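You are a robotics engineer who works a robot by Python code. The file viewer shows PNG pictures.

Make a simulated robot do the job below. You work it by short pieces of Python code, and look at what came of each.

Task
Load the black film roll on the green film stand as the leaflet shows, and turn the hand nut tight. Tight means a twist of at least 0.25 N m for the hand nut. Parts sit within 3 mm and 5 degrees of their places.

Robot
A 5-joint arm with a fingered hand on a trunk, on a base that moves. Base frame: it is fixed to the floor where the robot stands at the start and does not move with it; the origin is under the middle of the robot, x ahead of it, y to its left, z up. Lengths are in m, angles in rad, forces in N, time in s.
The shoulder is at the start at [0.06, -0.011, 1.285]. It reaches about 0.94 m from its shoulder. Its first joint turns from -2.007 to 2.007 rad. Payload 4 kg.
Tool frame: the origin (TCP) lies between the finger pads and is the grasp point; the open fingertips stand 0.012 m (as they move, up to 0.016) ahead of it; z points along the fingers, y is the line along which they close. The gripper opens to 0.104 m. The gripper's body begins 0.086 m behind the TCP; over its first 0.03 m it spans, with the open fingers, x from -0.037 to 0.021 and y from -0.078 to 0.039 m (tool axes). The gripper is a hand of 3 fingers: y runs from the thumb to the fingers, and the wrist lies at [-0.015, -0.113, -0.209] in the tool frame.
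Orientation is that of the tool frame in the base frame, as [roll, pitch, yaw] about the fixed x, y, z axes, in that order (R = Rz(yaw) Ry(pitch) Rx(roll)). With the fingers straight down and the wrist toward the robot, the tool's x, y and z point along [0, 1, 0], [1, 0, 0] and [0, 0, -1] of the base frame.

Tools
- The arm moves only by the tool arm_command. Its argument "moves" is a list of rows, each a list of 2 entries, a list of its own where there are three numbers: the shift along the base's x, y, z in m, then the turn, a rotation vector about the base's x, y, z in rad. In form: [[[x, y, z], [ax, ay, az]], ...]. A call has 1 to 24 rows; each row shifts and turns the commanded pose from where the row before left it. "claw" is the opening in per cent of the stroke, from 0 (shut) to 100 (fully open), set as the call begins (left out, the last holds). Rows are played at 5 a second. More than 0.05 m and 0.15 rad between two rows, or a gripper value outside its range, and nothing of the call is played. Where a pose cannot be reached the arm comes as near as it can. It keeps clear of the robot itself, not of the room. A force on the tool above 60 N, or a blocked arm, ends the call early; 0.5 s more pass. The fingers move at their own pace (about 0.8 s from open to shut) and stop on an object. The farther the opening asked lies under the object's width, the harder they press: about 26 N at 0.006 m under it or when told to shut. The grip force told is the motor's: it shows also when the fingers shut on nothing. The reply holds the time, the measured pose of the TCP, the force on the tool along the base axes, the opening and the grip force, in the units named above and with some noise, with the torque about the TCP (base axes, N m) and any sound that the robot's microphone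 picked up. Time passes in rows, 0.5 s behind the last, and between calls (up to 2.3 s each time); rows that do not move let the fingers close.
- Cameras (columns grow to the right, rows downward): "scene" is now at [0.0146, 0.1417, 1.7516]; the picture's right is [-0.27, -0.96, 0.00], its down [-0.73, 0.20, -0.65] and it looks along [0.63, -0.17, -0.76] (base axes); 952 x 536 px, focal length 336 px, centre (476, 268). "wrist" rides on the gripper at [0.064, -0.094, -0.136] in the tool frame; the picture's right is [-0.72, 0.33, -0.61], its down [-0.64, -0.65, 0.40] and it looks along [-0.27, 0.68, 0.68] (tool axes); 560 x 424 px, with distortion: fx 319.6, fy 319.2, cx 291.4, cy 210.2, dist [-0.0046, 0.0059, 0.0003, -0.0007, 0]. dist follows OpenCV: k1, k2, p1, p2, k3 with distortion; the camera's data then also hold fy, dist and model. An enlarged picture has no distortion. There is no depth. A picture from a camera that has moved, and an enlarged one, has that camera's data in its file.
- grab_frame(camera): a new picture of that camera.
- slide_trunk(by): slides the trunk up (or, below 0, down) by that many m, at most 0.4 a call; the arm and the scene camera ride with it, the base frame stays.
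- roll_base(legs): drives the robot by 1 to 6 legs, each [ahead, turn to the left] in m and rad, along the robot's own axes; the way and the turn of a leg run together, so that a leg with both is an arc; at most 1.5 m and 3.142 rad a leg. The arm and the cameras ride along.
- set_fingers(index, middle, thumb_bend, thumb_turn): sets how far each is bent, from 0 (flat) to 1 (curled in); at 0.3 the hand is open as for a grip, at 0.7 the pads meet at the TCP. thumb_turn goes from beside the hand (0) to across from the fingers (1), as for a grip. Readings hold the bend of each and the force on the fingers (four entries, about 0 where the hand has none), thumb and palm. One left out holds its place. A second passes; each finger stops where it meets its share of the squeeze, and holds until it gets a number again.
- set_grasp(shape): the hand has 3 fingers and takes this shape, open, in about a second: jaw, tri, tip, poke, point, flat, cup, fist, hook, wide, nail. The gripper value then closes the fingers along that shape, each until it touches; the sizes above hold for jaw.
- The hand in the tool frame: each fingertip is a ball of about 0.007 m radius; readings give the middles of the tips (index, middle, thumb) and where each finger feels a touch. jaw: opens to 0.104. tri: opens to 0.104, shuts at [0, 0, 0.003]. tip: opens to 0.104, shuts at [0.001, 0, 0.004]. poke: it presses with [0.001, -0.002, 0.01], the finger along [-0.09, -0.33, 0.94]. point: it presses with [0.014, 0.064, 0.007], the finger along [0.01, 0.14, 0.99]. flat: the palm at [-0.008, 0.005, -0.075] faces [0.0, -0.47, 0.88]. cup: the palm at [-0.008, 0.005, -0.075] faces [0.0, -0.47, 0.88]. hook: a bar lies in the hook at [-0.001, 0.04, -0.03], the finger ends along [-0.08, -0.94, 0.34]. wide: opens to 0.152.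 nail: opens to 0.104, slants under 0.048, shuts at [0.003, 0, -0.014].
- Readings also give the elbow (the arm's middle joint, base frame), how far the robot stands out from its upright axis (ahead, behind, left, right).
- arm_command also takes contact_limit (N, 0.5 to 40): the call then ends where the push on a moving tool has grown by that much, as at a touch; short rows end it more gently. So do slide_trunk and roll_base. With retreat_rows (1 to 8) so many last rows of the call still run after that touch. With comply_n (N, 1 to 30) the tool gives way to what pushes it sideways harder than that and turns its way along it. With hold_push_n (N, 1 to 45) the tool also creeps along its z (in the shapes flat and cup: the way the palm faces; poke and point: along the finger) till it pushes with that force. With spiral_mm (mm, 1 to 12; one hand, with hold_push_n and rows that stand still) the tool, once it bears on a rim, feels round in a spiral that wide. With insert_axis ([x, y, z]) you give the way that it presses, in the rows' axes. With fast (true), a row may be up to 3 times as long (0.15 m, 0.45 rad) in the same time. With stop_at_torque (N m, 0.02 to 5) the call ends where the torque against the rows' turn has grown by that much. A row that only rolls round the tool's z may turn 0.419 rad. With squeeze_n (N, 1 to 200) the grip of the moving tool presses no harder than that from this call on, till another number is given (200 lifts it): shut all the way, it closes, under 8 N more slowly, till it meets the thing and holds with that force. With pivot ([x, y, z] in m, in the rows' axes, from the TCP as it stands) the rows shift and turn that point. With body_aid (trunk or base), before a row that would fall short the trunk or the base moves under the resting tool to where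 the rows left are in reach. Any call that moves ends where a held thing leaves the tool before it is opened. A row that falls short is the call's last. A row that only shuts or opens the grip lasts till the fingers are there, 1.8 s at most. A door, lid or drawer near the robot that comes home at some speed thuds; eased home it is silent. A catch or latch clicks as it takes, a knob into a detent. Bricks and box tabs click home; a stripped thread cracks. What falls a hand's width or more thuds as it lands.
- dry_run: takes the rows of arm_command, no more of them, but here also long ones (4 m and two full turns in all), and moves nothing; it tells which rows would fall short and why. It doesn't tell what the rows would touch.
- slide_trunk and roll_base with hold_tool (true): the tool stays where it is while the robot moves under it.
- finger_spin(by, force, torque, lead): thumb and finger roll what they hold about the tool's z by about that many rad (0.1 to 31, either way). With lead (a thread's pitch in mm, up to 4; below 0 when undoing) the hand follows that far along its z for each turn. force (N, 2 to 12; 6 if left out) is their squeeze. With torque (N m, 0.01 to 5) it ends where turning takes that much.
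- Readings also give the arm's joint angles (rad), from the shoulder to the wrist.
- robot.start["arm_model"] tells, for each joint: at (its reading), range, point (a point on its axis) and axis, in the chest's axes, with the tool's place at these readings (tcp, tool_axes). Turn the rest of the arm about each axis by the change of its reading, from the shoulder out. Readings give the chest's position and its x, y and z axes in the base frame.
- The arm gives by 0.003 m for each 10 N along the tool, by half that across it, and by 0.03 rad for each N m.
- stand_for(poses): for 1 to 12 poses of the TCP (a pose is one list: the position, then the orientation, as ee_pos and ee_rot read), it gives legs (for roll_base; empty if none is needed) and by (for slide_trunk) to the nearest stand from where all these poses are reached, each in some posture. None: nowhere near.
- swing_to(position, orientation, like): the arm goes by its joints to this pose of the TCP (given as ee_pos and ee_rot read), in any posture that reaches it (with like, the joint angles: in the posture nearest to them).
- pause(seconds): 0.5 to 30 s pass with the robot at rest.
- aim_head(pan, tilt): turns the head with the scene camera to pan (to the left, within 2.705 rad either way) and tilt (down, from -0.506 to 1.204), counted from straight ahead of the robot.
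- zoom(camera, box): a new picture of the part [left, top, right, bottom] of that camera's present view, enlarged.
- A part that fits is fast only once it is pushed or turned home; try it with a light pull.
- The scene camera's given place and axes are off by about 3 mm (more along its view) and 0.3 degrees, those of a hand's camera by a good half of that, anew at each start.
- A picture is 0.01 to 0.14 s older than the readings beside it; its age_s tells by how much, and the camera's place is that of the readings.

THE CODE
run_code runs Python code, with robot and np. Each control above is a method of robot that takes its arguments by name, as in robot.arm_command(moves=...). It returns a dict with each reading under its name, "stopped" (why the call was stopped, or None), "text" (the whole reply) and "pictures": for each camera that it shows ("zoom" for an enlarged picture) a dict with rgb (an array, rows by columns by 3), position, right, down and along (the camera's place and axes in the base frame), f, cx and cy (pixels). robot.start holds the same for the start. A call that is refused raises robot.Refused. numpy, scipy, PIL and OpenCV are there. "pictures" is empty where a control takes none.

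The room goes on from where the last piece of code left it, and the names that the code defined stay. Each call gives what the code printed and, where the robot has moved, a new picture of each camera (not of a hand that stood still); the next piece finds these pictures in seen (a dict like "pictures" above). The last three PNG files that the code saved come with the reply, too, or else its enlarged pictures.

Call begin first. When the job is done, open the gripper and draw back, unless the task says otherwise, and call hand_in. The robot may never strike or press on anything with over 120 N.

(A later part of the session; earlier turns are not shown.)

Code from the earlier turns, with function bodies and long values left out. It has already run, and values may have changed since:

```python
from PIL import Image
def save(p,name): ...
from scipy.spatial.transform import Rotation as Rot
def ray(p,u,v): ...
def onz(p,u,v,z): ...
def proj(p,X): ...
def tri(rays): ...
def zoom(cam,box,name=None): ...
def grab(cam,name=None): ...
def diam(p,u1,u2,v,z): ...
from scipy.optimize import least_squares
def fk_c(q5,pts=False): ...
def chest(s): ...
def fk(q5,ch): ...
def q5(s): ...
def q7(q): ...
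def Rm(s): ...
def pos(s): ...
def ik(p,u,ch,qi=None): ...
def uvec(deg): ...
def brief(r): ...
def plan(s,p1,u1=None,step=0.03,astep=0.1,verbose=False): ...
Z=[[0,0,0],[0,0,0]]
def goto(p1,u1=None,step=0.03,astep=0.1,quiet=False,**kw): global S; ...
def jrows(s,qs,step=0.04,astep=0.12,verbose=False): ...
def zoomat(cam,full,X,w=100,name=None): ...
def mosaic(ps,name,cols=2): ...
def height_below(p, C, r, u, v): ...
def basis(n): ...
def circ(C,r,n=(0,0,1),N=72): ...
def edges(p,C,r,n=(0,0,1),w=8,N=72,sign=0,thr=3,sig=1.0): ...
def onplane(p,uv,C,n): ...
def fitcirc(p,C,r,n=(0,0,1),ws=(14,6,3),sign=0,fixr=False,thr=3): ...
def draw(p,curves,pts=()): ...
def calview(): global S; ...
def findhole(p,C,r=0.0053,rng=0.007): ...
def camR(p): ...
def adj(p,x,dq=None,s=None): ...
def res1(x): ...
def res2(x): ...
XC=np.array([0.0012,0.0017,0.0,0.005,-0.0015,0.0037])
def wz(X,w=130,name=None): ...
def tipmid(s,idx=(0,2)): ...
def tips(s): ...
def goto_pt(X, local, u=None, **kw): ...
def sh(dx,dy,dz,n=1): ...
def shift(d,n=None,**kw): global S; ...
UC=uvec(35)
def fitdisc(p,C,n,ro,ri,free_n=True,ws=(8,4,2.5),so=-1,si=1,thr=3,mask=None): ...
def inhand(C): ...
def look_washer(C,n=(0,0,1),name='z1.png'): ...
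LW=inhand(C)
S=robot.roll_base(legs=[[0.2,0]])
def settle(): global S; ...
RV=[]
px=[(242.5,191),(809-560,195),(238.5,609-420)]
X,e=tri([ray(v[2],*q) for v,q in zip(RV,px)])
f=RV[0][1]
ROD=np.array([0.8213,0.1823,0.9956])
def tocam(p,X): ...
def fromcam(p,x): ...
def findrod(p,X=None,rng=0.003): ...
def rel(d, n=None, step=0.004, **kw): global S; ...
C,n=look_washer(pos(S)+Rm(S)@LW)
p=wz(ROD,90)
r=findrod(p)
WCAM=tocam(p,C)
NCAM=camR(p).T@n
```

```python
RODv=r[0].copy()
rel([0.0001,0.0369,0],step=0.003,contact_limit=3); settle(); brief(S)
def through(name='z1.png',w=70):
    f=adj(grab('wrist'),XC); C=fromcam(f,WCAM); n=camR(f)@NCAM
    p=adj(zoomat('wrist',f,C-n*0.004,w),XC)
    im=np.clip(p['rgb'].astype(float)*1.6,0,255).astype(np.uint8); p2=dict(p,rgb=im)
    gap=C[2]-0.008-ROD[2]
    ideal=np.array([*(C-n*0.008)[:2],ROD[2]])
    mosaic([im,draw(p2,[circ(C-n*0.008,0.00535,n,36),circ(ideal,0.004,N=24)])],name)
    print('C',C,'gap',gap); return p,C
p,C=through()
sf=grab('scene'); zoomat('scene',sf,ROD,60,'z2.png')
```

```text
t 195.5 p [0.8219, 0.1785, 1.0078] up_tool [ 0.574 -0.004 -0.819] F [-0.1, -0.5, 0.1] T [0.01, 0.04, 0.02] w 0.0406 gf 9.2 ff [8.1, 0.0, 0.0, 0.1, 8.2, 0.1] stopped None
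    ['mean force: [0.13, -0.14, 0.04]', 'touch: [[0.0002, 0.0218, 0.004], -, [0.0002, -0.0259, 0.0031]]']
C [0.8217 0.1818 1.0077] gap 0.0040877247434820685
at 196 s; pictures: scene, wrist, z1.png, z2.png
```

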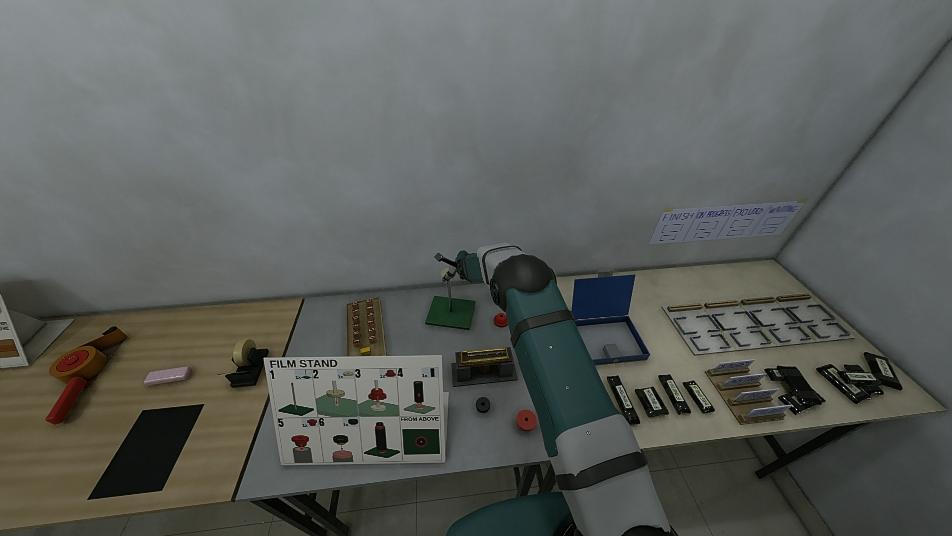

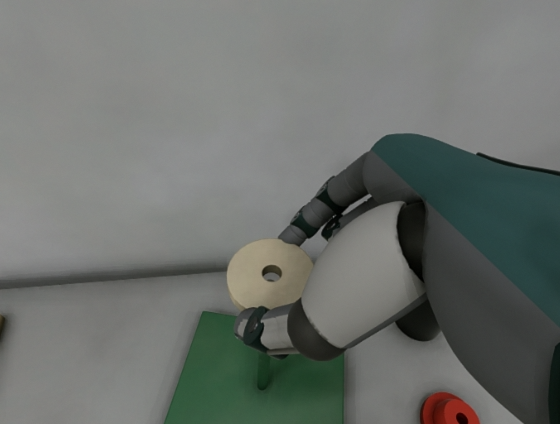

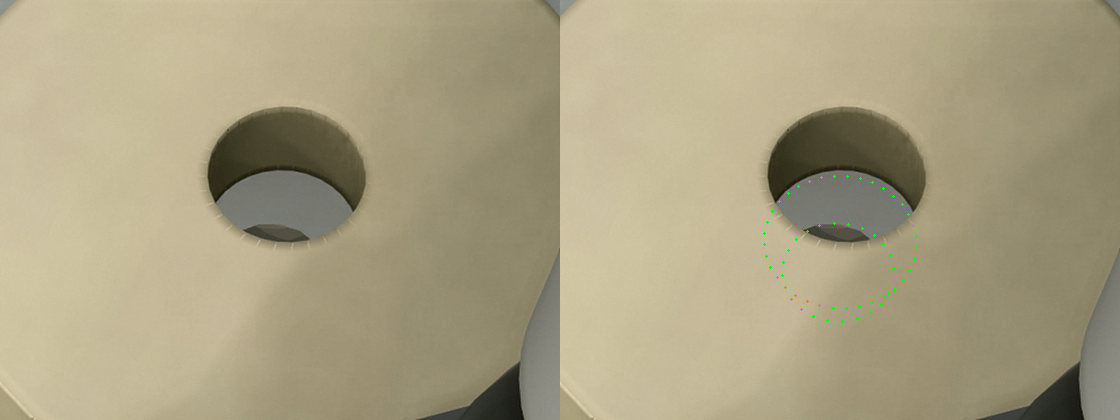

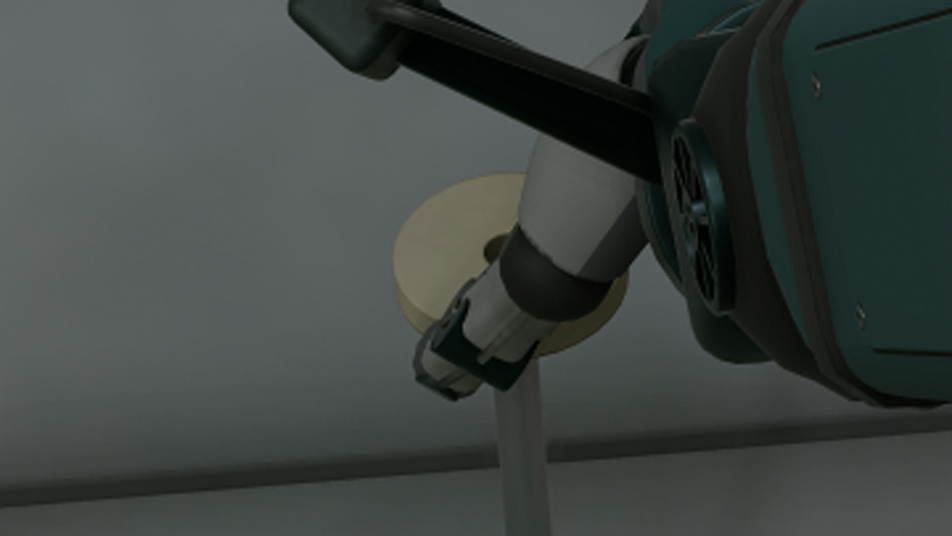

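```python
rel([0,0.0004,-0.003],n=4,contact_limit=2); settle(); brief(S)
p,C=through()
```

```text
t 197.0 p [0.8223, 0.1795, 1.0036] up_tool [ 0.573 -0.002 -0.82 ] F [-0.3, -0.2, 1.1] T [-0.04, 0.01, -0.03] w 0.0406 gf 9.0 ff [8.5, 0.1, 0.0, 0.1, 8.3, 0.1] stopped None
    ['mean force: [0.05, -0.25, 0.57]', 'touch: [[0.0007, 0.0215, 0.0036], -, [0.0001, -0.0251, 0.0028]]']
C [0.8217 0.1827 1.0033] gap -0.0003110658056353355
at 197 s; pictures: scene, wrist, z1.png
```

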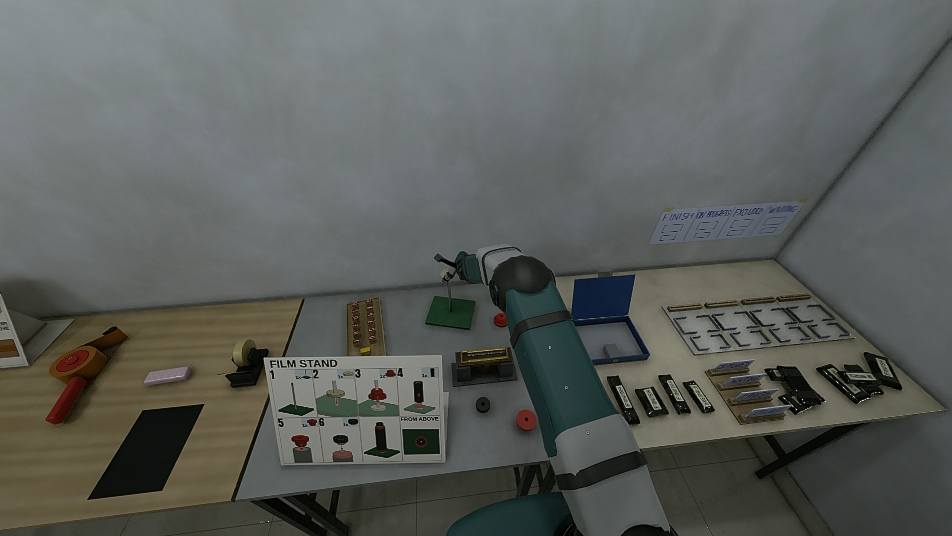

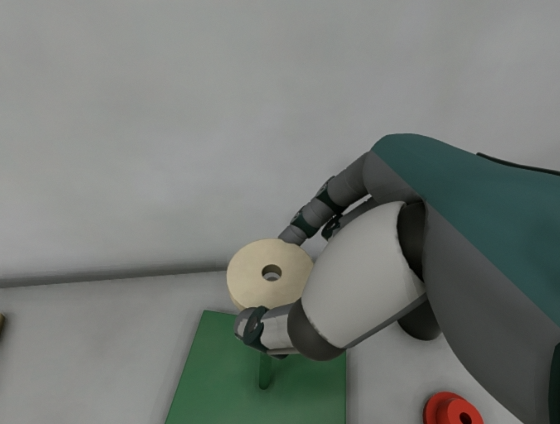

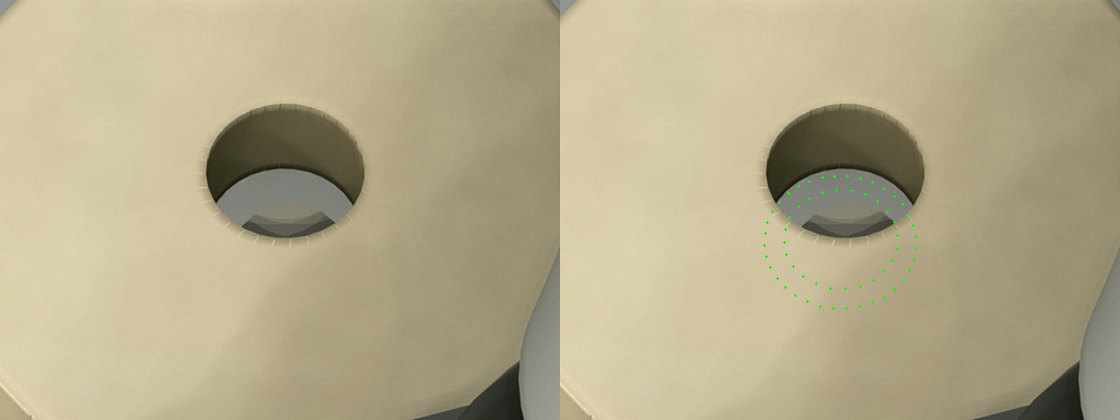

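```python
def viewaxes(p,C):
    a=C-p['position']; a[2]=0; a/=np.linalg.norm(a); return a,np.array([a[1],-a[0],0])
a,b=viewaxes(p,C); print(a,b)
rel(-0.0013*a+0.0005*b+[0,0,0.0006],n=2); settle(); brief(S)
p,C=through()
```

```text
[ 0.9897 -0.1434  0.    ] [-0.1434 -0.9897  0.    ]
t 198.3 p [0.8212, 0.1794, 1.0039] up_tool [ 0.572 -0.005 -0.82 ] F [0.9, -0.4, 0.7] T [0.01, 0.01, 0.01] w 0.0406 gf 8.9 ff [8.3, 0.1, 0.0, 0.0, 8.3, 0.1] stopped None
    ['mean force: [-0.67, -0.21, -0.07]', 'touch: [[-0.0001, 0.0227, 0.0043], -, [-0.0004, -0.0251, 0.0036]]']
C [0.8209 0.1823 1.0045] gap 0.0009454327849069966
at 198 s; pictures: scene, wrist, z1.png
```

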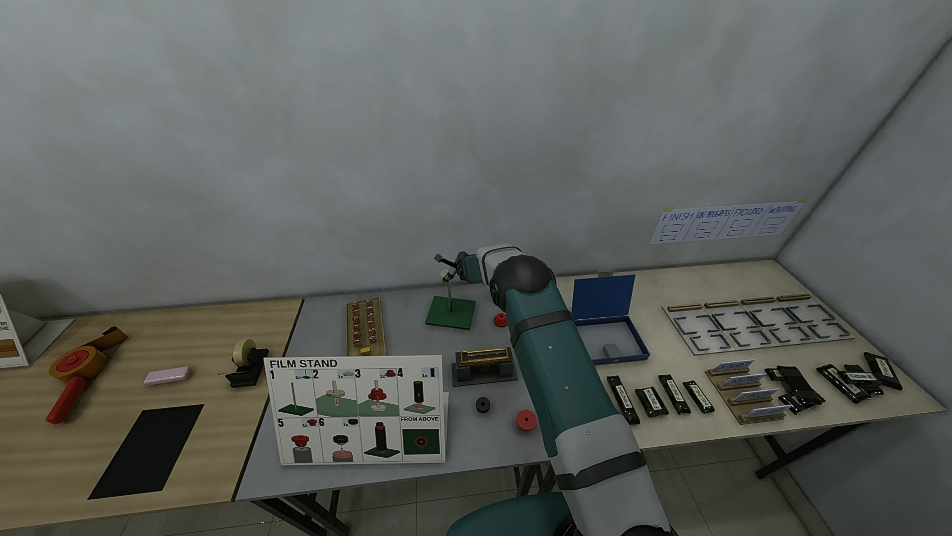

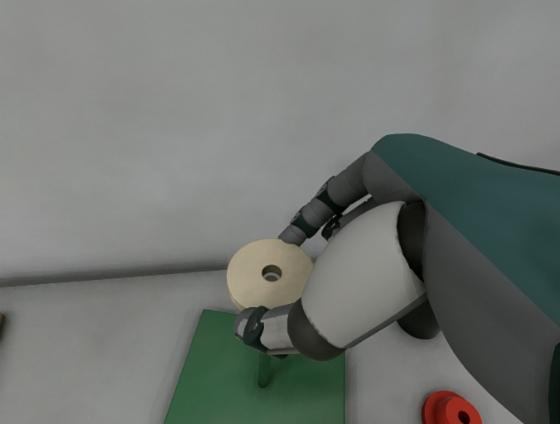

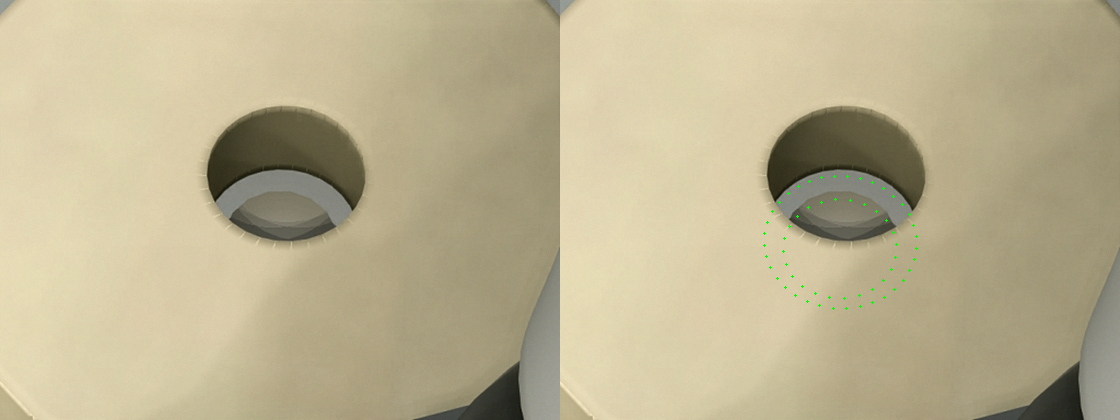

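```python
rel([0,0,-0.016],n=20,contact_limit=2.5); settle(); brief(S)
p,C=through(w=110)
```

```text
t 203.3 p [0.8208, 0.1784, 0.9889] up_tool [ 0.572 -0.003 -0.82 ] F [-0.2, 0.9, -0.9] T [-0.02, 0.04, -0.01] w 0.0406 gf 8.4 ff [8.2, 0.0, 0.0, 0.1, 8.5, 0.0] stopped None
    ['mean force: [0.0, 0.98, 0.45]', 'touch: [[-0.0003, 0.0217, 0.0047], -, [-0.0008, -0.0252, 0.0032]]']
C [0.8202 0.1811 0.9869] gap -0.016661087173789002
at 203 s; pictures: scene, wrist, z1.png
```

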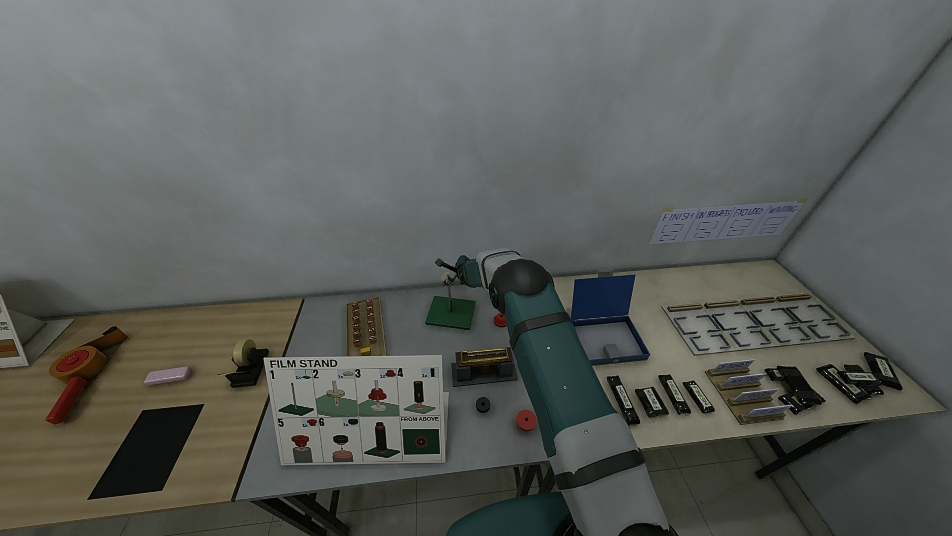

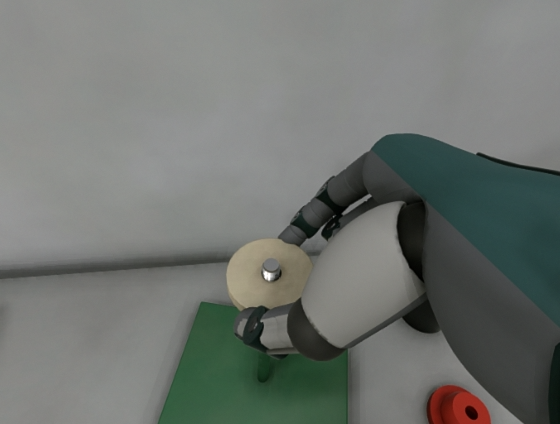

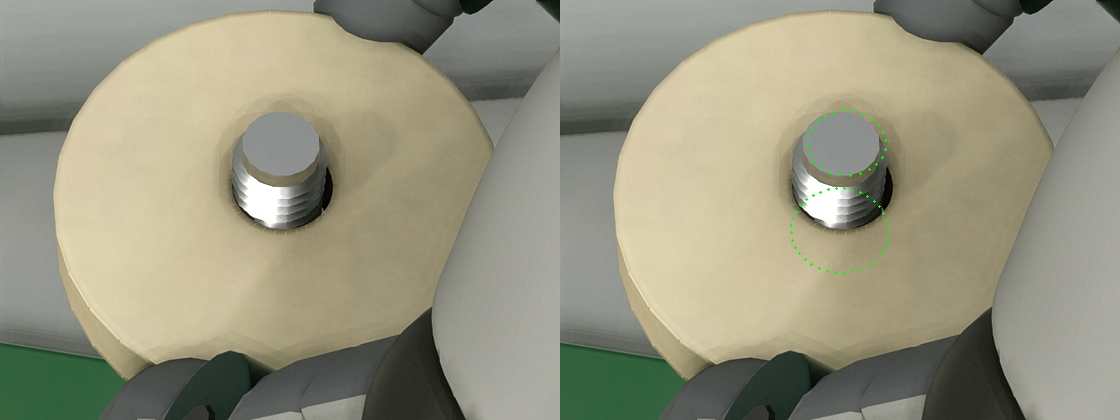

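```python
def mforce(t=0.5):
    global S
    S=robot.pause(seconds=t); return np.array(S['mean force'])
def slide_to(z,stage=0.02,lim=4,gain=0.0005):
    while pos(S)[2]>z+0.0015:
        F=mforce(); d=np.clip(F*gain,-0.001,0.001); d[2]=-min(stage,pos(S)[2]-z)
        print(pos(S),F,S['finger forces'],S['grip_width'])
        rel(d,step=0.003,contact_limit=lim)
        if S['stopped']: brief(S); break
slide_to(0.92)
settle(); brief(S)
```

```text
[0.8208 0.1783 0.9888] [-0.12  1.03  0.06] [8.1, 0.1, 0.0, 0.0, 8.6, 0.0] 0.0406
[0.8206 0.1802 0.9672] [ 0.18 -0.63 -0.23] [8.3, 0.0, 0.0, 0.0, 8.3, 0.1] 0.0406
[0.8213 0.18   0.9458] [ 0.26 -0.68  0.22] [8.7, 0.0, 0.0, 0.1, 8.3, 0.1] 0.0405
[0.8202 0.18   0.9269] [-0.01 -0.4  -0.15] [8.6, 0.0, 0.0, 0.0, 8.5, 0.1] 0.0404
t 212.1 p [0.8202, 0.1798, 0.9196] up_tool [ 0.575 -0.005 -0.818] F [-1.0, 0.8, 0.2] T [0.04, 0.0, -0.01] w 0.0404 gf 8.8 ff [8.5, 0.0, 0.0, 0.0, 8.5, 0.0] stopped None
    ['mean force: [-0.23, -0.83, 0.27]', 'touch: [[0.0005, 0.0226, 0.0036], -, [-0.0001, -0.0239, 0.0031]]']
at 212 s; pictures: scene, wrist
```

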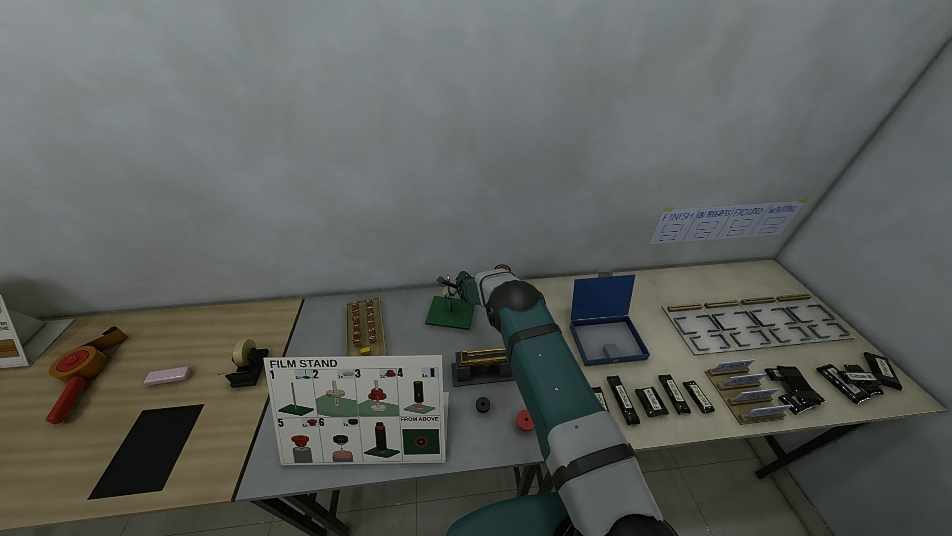

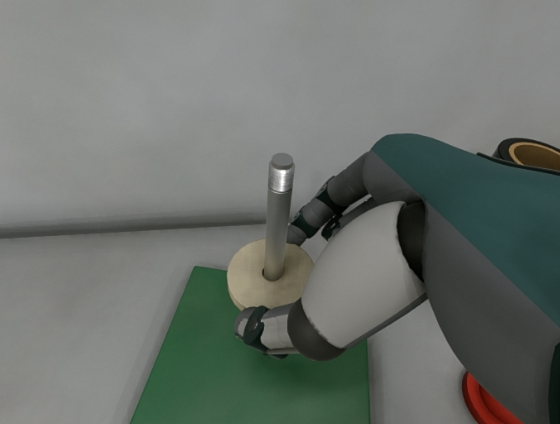

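```python
slide_to(0.835)
F=mforce(); print(F)
rel([0,0,-0.016],n=16,contact_limit=2.5); brief(S); print(tips(S))
sf=grab('scene'); zoomat('scene',sf,np.array([0.72,0.14,0.88]),160,'z2.png')
```

```text
[0.8202 0.1798 0.9196] [-0.15 -0.44  0.13] [8.6, 0.1, 0.0, 0.0, 8.5, 0.0] 0.0404
[0.8203 0.1795 0.8992] [-0.39  0.53  0.04] [8.4, 0.0, 0.0, 0.0, 9.2, 0.0] 0.0402
[0.8197 0.18   0.8796] [ 0.02 -0.32 -0.37] [8.8, 0.1, 0.1, 0.1, 8.8, 0.0] 0.0402
[0.8197 0.1796 0.8584] [0.26 0.12 0.15] [8.6, 0.1, 0.1, 0.0, 8.4, 0.1] 0.0406
[0.8203 0.18   0.8381] [-0.4  -0.62  0.22] [8.8, 0.1, 0.0, 0.0, 8.4, 0.0] 0.0406
[-0.08 -0.51 -0.05]
t 226.2 p [0.8217, 0.1788, 0.826] up_tool [ 0.573 -0.005 -0.82 ] F [0.2, -0.1, 0.4] T [0.03, 0.02, -0.02] w 0.0402 gf 8.8 ff [8.8, 0.0, 0.0, 0.1, 9.9, 0.0] stopped stopped in row 12: the force on the tool changed by as much as was asked; the commanded pose now lies on the row's line, as far along as the tool got
    ['touch: [[-0.0006, 0.0222, 0.0036], -, [-0.0011, -0.0252, 0.0042]]', "joints allow a turn about the tool's z of: [0.0, 0.0]", "stopped in row 12: the force on the tool changed by as much as was asked; the commanded pose now lies on the row's line, as far along as the tool got"]
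[[0.8467 0.1702 0.8232]
 [0.8025 0.1433 0.8685]
 [0.7952 0.1932 0.8233]]
at 226 s; pictures: scene, wrist, z2.png
```

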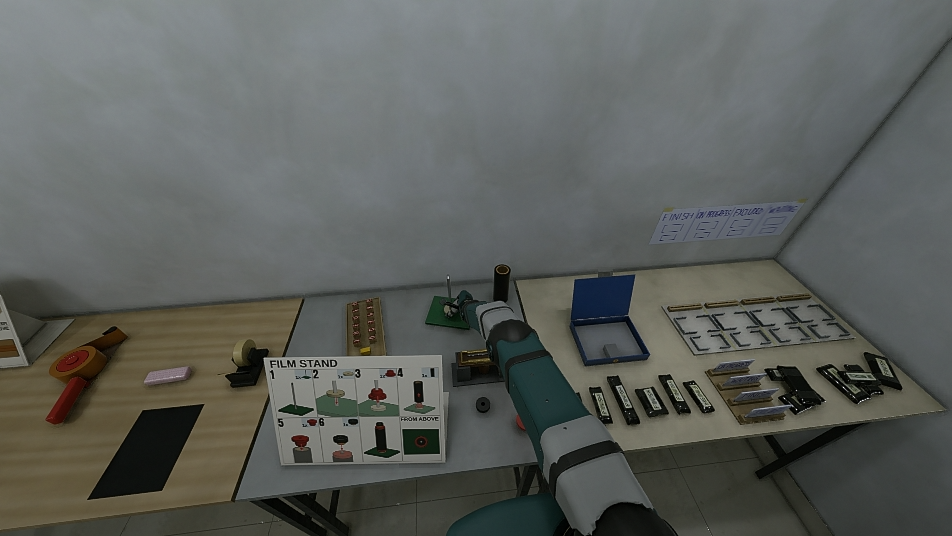

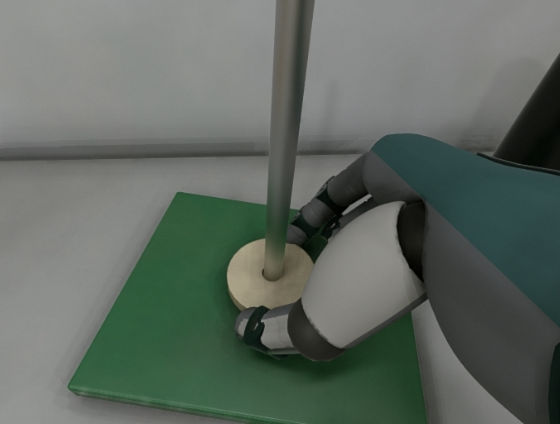

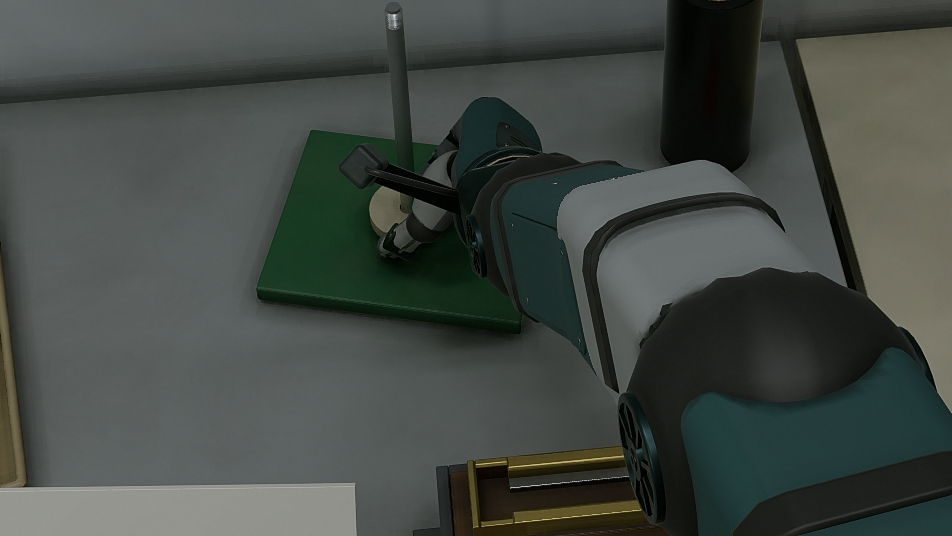

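```python
S=robot.arm_command(moves=sh(0,0,0.001)+[Z]*3,claw=62); brief(S)
zt=Rm(S)[:,2]
rel([0,0,0.015],step=0.005,contact_limit=4)
rel(-zt*0.07,step=0.008,contact_limit=4); brief(S)
settle()
C,n=None,None
p=wz(np.array([0.8215,0.183,0.82]),160)
C,n,k=fitdisc(p,np.array([0.8215,0.183,0.821]),[0,0,1],0.024,0.00535,ws=(14,8,4,2.5)); print(C,n,k)
Image.fromarray(draw(p,[circ(C,0.024,n)])).save('z1.png')
```

```text
t 227.4 p [0.8211, 0.1781, 0.8274] up_tool [ 0.571 -0.005 -0.821] F [-0.3, -0.7, -0.6] T [-0.03, -0.02, 0.02] w 0.0677 gf 0.0 ff [0.0, 0.0, 0.0, 0.1, 0.1, 0.0] stopped None
    ['mean force: [0.12, -0.21, 0.14]', "joints allow a turn about the tool's z of: [0.0, 0.0]"]
t 231.5 p [0.8039, 0.142, 0.901] up_tool [ 0.573 -0.    -0.82 ] F [-0.1, 0.7, 0.0] T [-0.01, -0.02, -0.01] w 0.0675 gf 0.1 ff [0.0, 0.0, 0.1, 0.0, 0.0, 0.1] stopped None
    ["joints allow a turn about the tool's z of: [0.0, 0.0]"]
[0.8196 0.1831 0.8218] [-0.0079 -0.004   1.    ] 108
at 232 s; pictures: scene, wrist, z1.png
```

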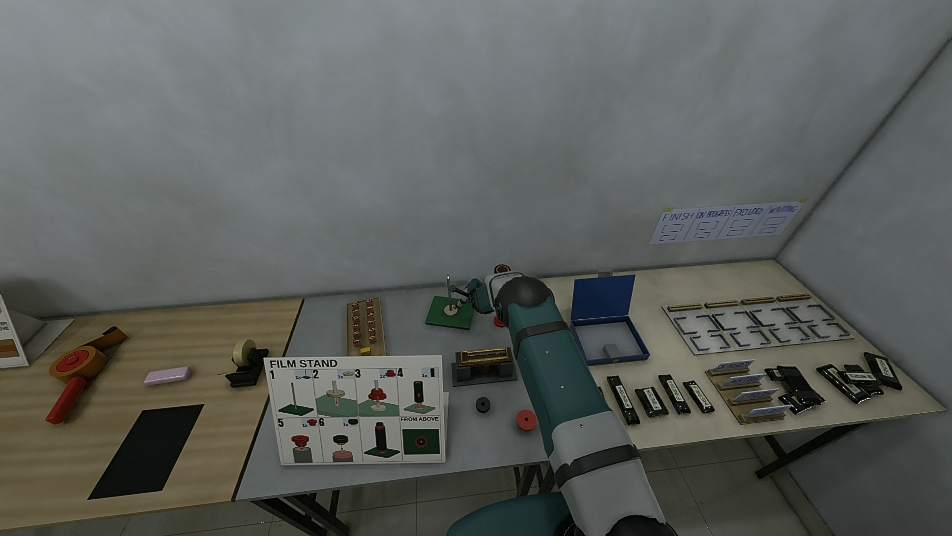

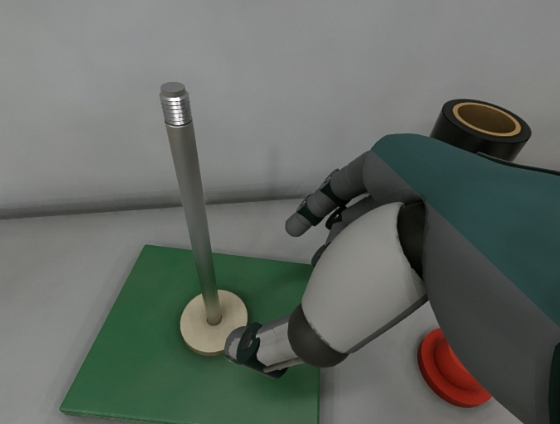

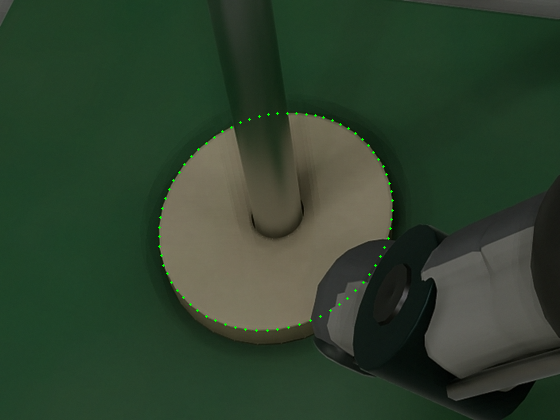

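```python
C1=np.array([0.770,0.0055,0.830]); RL=np.array([0.884,-0.010,0.945])
goto([0.77,0.11,0.97],UC,step=0.02,quiet=True)
V1=[];V2=[]
for pp in ([0.74,0.0,1.0],[0.72,-0.05,0.95],[0.70,-0.02,0.90]):
    goto(pp,UC,step=0.02,quiet=True); settle()
    f=grab('wrist'); V1.append(adj(zoomat('wrist',f,C1-[0,0,0.012],110),XC)); V2.append(adj(f,XC))
mosaic(V1,'z1.png'); mosaic(V2,'z2.png')
for p in V1:
    r=findhole(p,C1); print(r[:3] if r else None)
```

```text
None
(array([0.7705, 0.0048, 0.83  ]), np.float64(0.00533565530511107), 1.0)
(array([0.7698, 0.0048, 0.83  ]), np.float64(0.005361910995634022), 1.0)
at 239 s; pictures: scene, wrist, z1.png, z2.png
```

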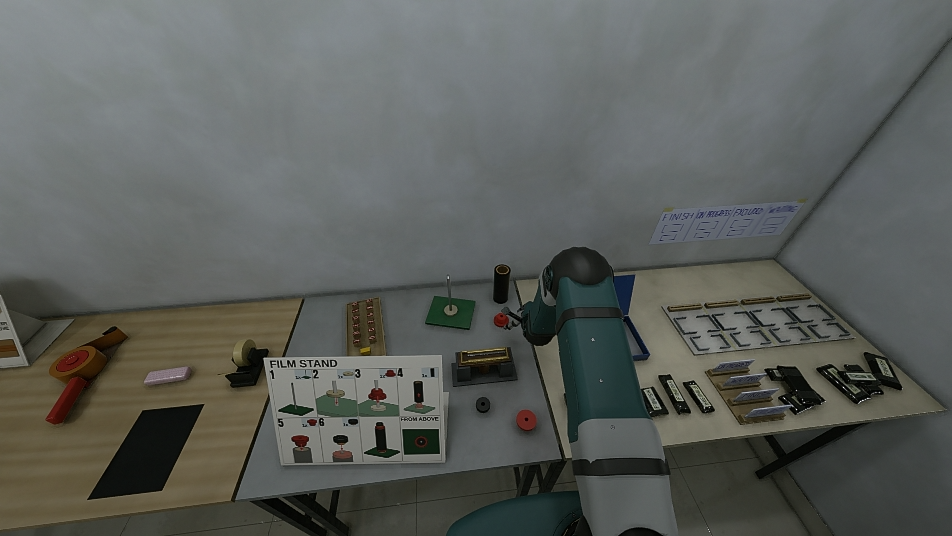

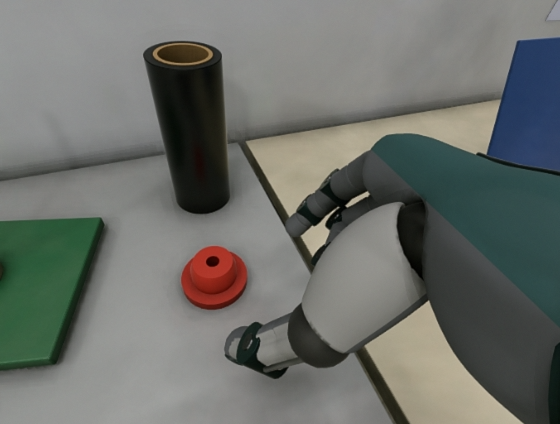

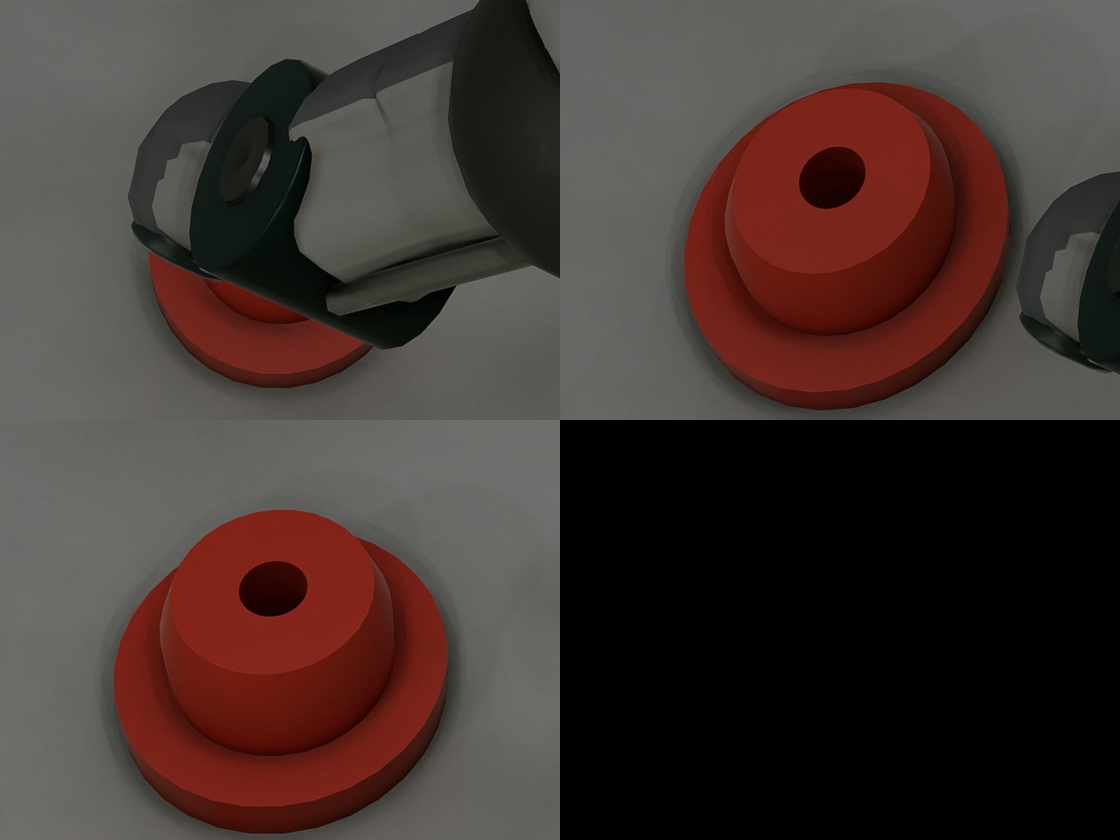

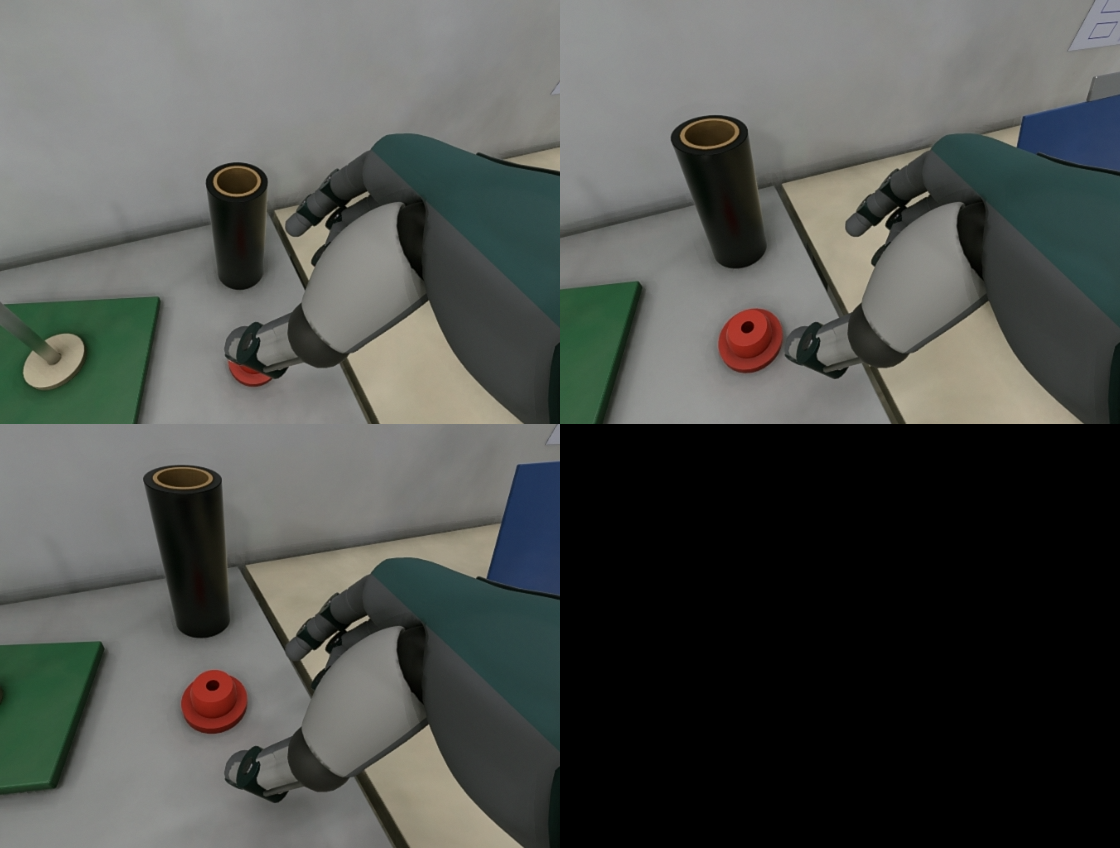

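```python
p=V1[2]; C1=findhole(p,C1)[0]
r=fitcirc(p,C1,0.016,ws=(6,3,2),thr=2); print('top',r[:3])
def fitring(p,C,z,r,ws=(8,4,2.5),thr=2):
    # circle with known axis; fit height and radius
    for w in ws:
        E=edges(p,np.array([C[0],C[1],z]),r,w=w,N=120,thr=thr)
        f=lambda t:(np.linalg.norm((onplane(p,E,np.array([0,0,t[0]]),np.array([0,0,1.]))-C)[:,:2],axis=1)-t[1])*1000
        s=least_squares(f,[z,r],loss='cauchy',f_scale=0.1,x_scale=1e-3); z,r=s.x
    return z,r,int((np.abs(s.fun)<0.2).sum())
print('flange top',fitring(p,C1,0.8088,0.027)); print('boss foot',fitring(p,C1,0.8088,0.019)); print('flange bottom',fitring(p,C1,0.8006,0.027,ws=(4,3)))
im=dict(p,rgb=np.clip(p['rgb']*1.7,0,255).astype(np.uint8))
a=draw(im,[circ(C1,0.016),circ([*C1[:2],0.8088],0.027),circ([*C1[:2],0.8088],0.0188),circ([*C1[:2],0.821],0.0188)])
Image.fromarray(np.hstack([im['rgb'],a])).resize((1680,630)).save('z1.png')
X,e=tri([ray(V2[0],236.5,180),ray(V2[1],709.5-560,133),ray(V2[2],183,478-424)]); print(X,e); RL=X
p=wz(RL,120); 
for rr in (0.0195,0.0225,0.03):
    r=fitcirc(p,RL,rr,ws=(6,3,2),thr=2); print(r[:3])
save(p,'z2.png')
```

```text
top (array([0.7698, 0.0048, 0.83  ]), np.float64(0.015975224416569754), 0.9722222222222222)
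flange top (np.float64(0.8101028193386409), np.float64(0.027436508013014938), 97)
boss foot (np.float64(0.810124901330158), np.float64(0.018562757247409384), 58)
flange bottom (np.float64(0.8009570840123608), np.float64(0.027315698843038288), 59)
[ 0.8804 -0.0074  0.9506] [0.0003080754117898741, 0.00045622524062439296, 0.00019636775268909123]
(array([ 0.882 , -0.008 ,  0.9506]), np.float64(0.019274199290339068), 0.8333333333333334)
(array([ 0.882 , -0.008 ,  0.9506]), np.float64(0.022432575172374385), 0.7361111111111112)
(array([ 0.8808, -0.0079,  0.9506]), np.float64(0.028915068265642017), 0.7083333333333334)
at 239 s; pictures: z1.png, z2.png
```

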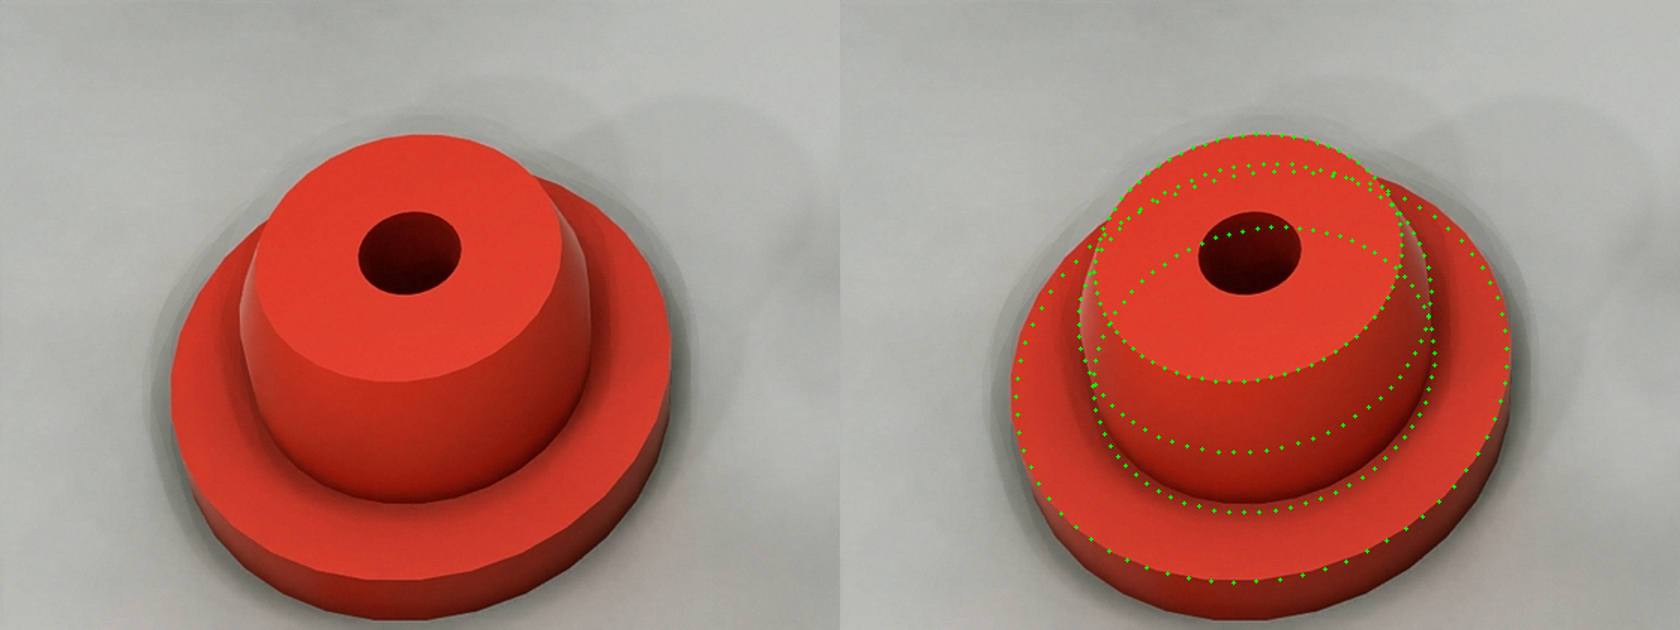

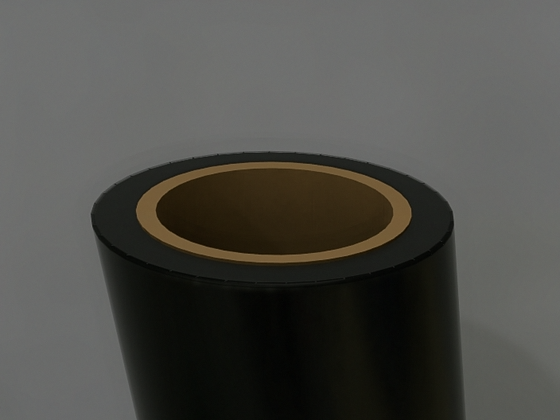

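```python
S=robot.arm_command(moves=[Z]*2,claw=58); TM=np.array(S['fingertips'])[[0,2]].mean(0); print(S['fingertips'])
goto_pt(C1+[0,0,0.05],TM,UC,step=0.015,quiet=True)
rel(C1+[0,0,0.012]-tipmid(S),step=0.005,contact_limit=3); settle()
def look_cone1(C,n=(0,0,1),name='z1.png',free=False):
    p=wz(C-[0,0,0.008],150); r=findhole(p,C,rng=0.004)
    C,n,k=fitdisc(p,r[0],n,0.016,0.00535,free_n=free,so=0,thr=2,ws=(5,3,2))
    im=dict(p,rgb=np.clip(p['rgb']*1.5,0,255).astype(np.uint8))
    Image.fromarray(draw(im,[circ(C,0.016,n),circ(C,0.00535,n),circ(C-0.02*n,0.0274,n)])).save(name)
    print('C',C,'n',n,k,'cam',tocam(p,C)); return C,n,p
C,n,p=look_cone1(C1); print(tipmid(S),findhole(p,C1,rng=0.004)[:3])
```

```text
[[-0.0002, 0.0372, 0.0038], [-0.0089, -0.0027, -0.0473], [0.0004, -0.038, 0.0034]]
C [0.7691 0.0056 0.8295] n [0. 0. 1.] 136 cam [-0.012   0.0467  0.1844]
[0.7709 0.0033 0.8433] (array([0.7688, 0.0057, 0.83  ]), np.float64(0.005363281682336652), 1.0)
at 244 s; pictures: scene, wrist, z1.png
```

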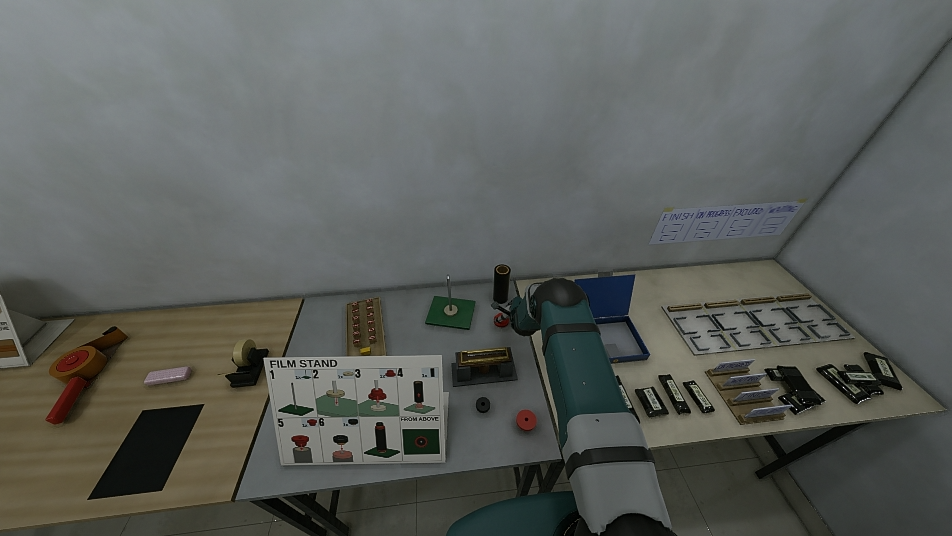

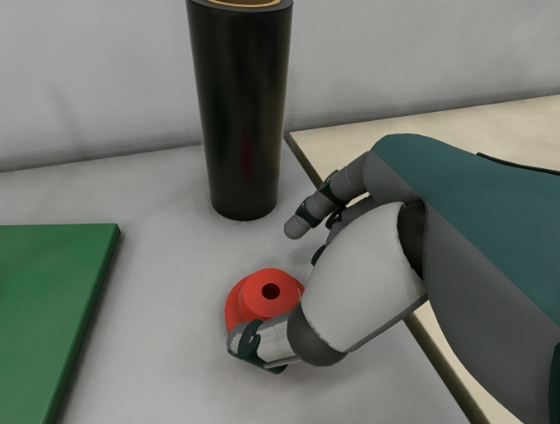

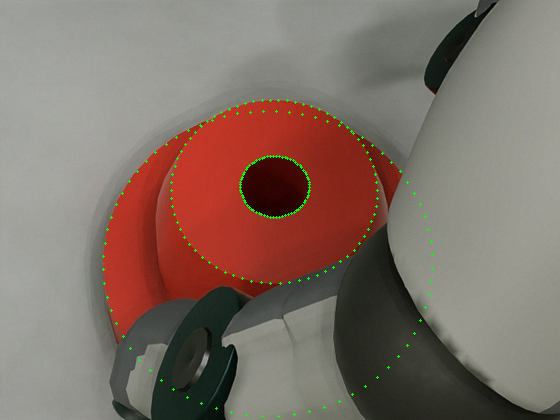

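```python
d=C+[0,0,-0.0095]-tipmid(S); rel([d[0],d[1],-0.008],step=0.004,contact_limit=3); rel([0,0,C[2]-0.0095-tipmid(S)[2]],step=0.002,contact_limit=3); settle(); brief(S)
C,n,p=look_cone1(C); print(tips(S),C-tipmid(S))
sf=grab('scene'); zoomat('scene',sf,np.array([0.68,0.0,0.88]),150,'z2.png')
```

```text
t 247.6 p [0.7667, 0.004, 0.823] up_tool [ 0.574 -0.001 -0.819] F [-0.4, -0.2, 1.4] T [0.0, 0.07, -0.01] w 0.0613 gf 0.1 ff [0.0, 0.1, 0.0, 0.0, 0.0, 0.0] stopped None
    ['mean force: [0.07, 0.13, 0.04]']
C [0.769  0.0043 0.83  ] n [0. 0. 1.] 156 cam [-0.0089  0.0284  0.17  ]
[[ 0.7968 -0.018   0.8197]
 [ 0.7428 -0.021   0.8566]
 [ 0.7387  0.0298  0.8205]] [ 0.0013 -0.0016  0.0099]
at 248 s; pictures: scene, wrist, z1.png, z2.png
```

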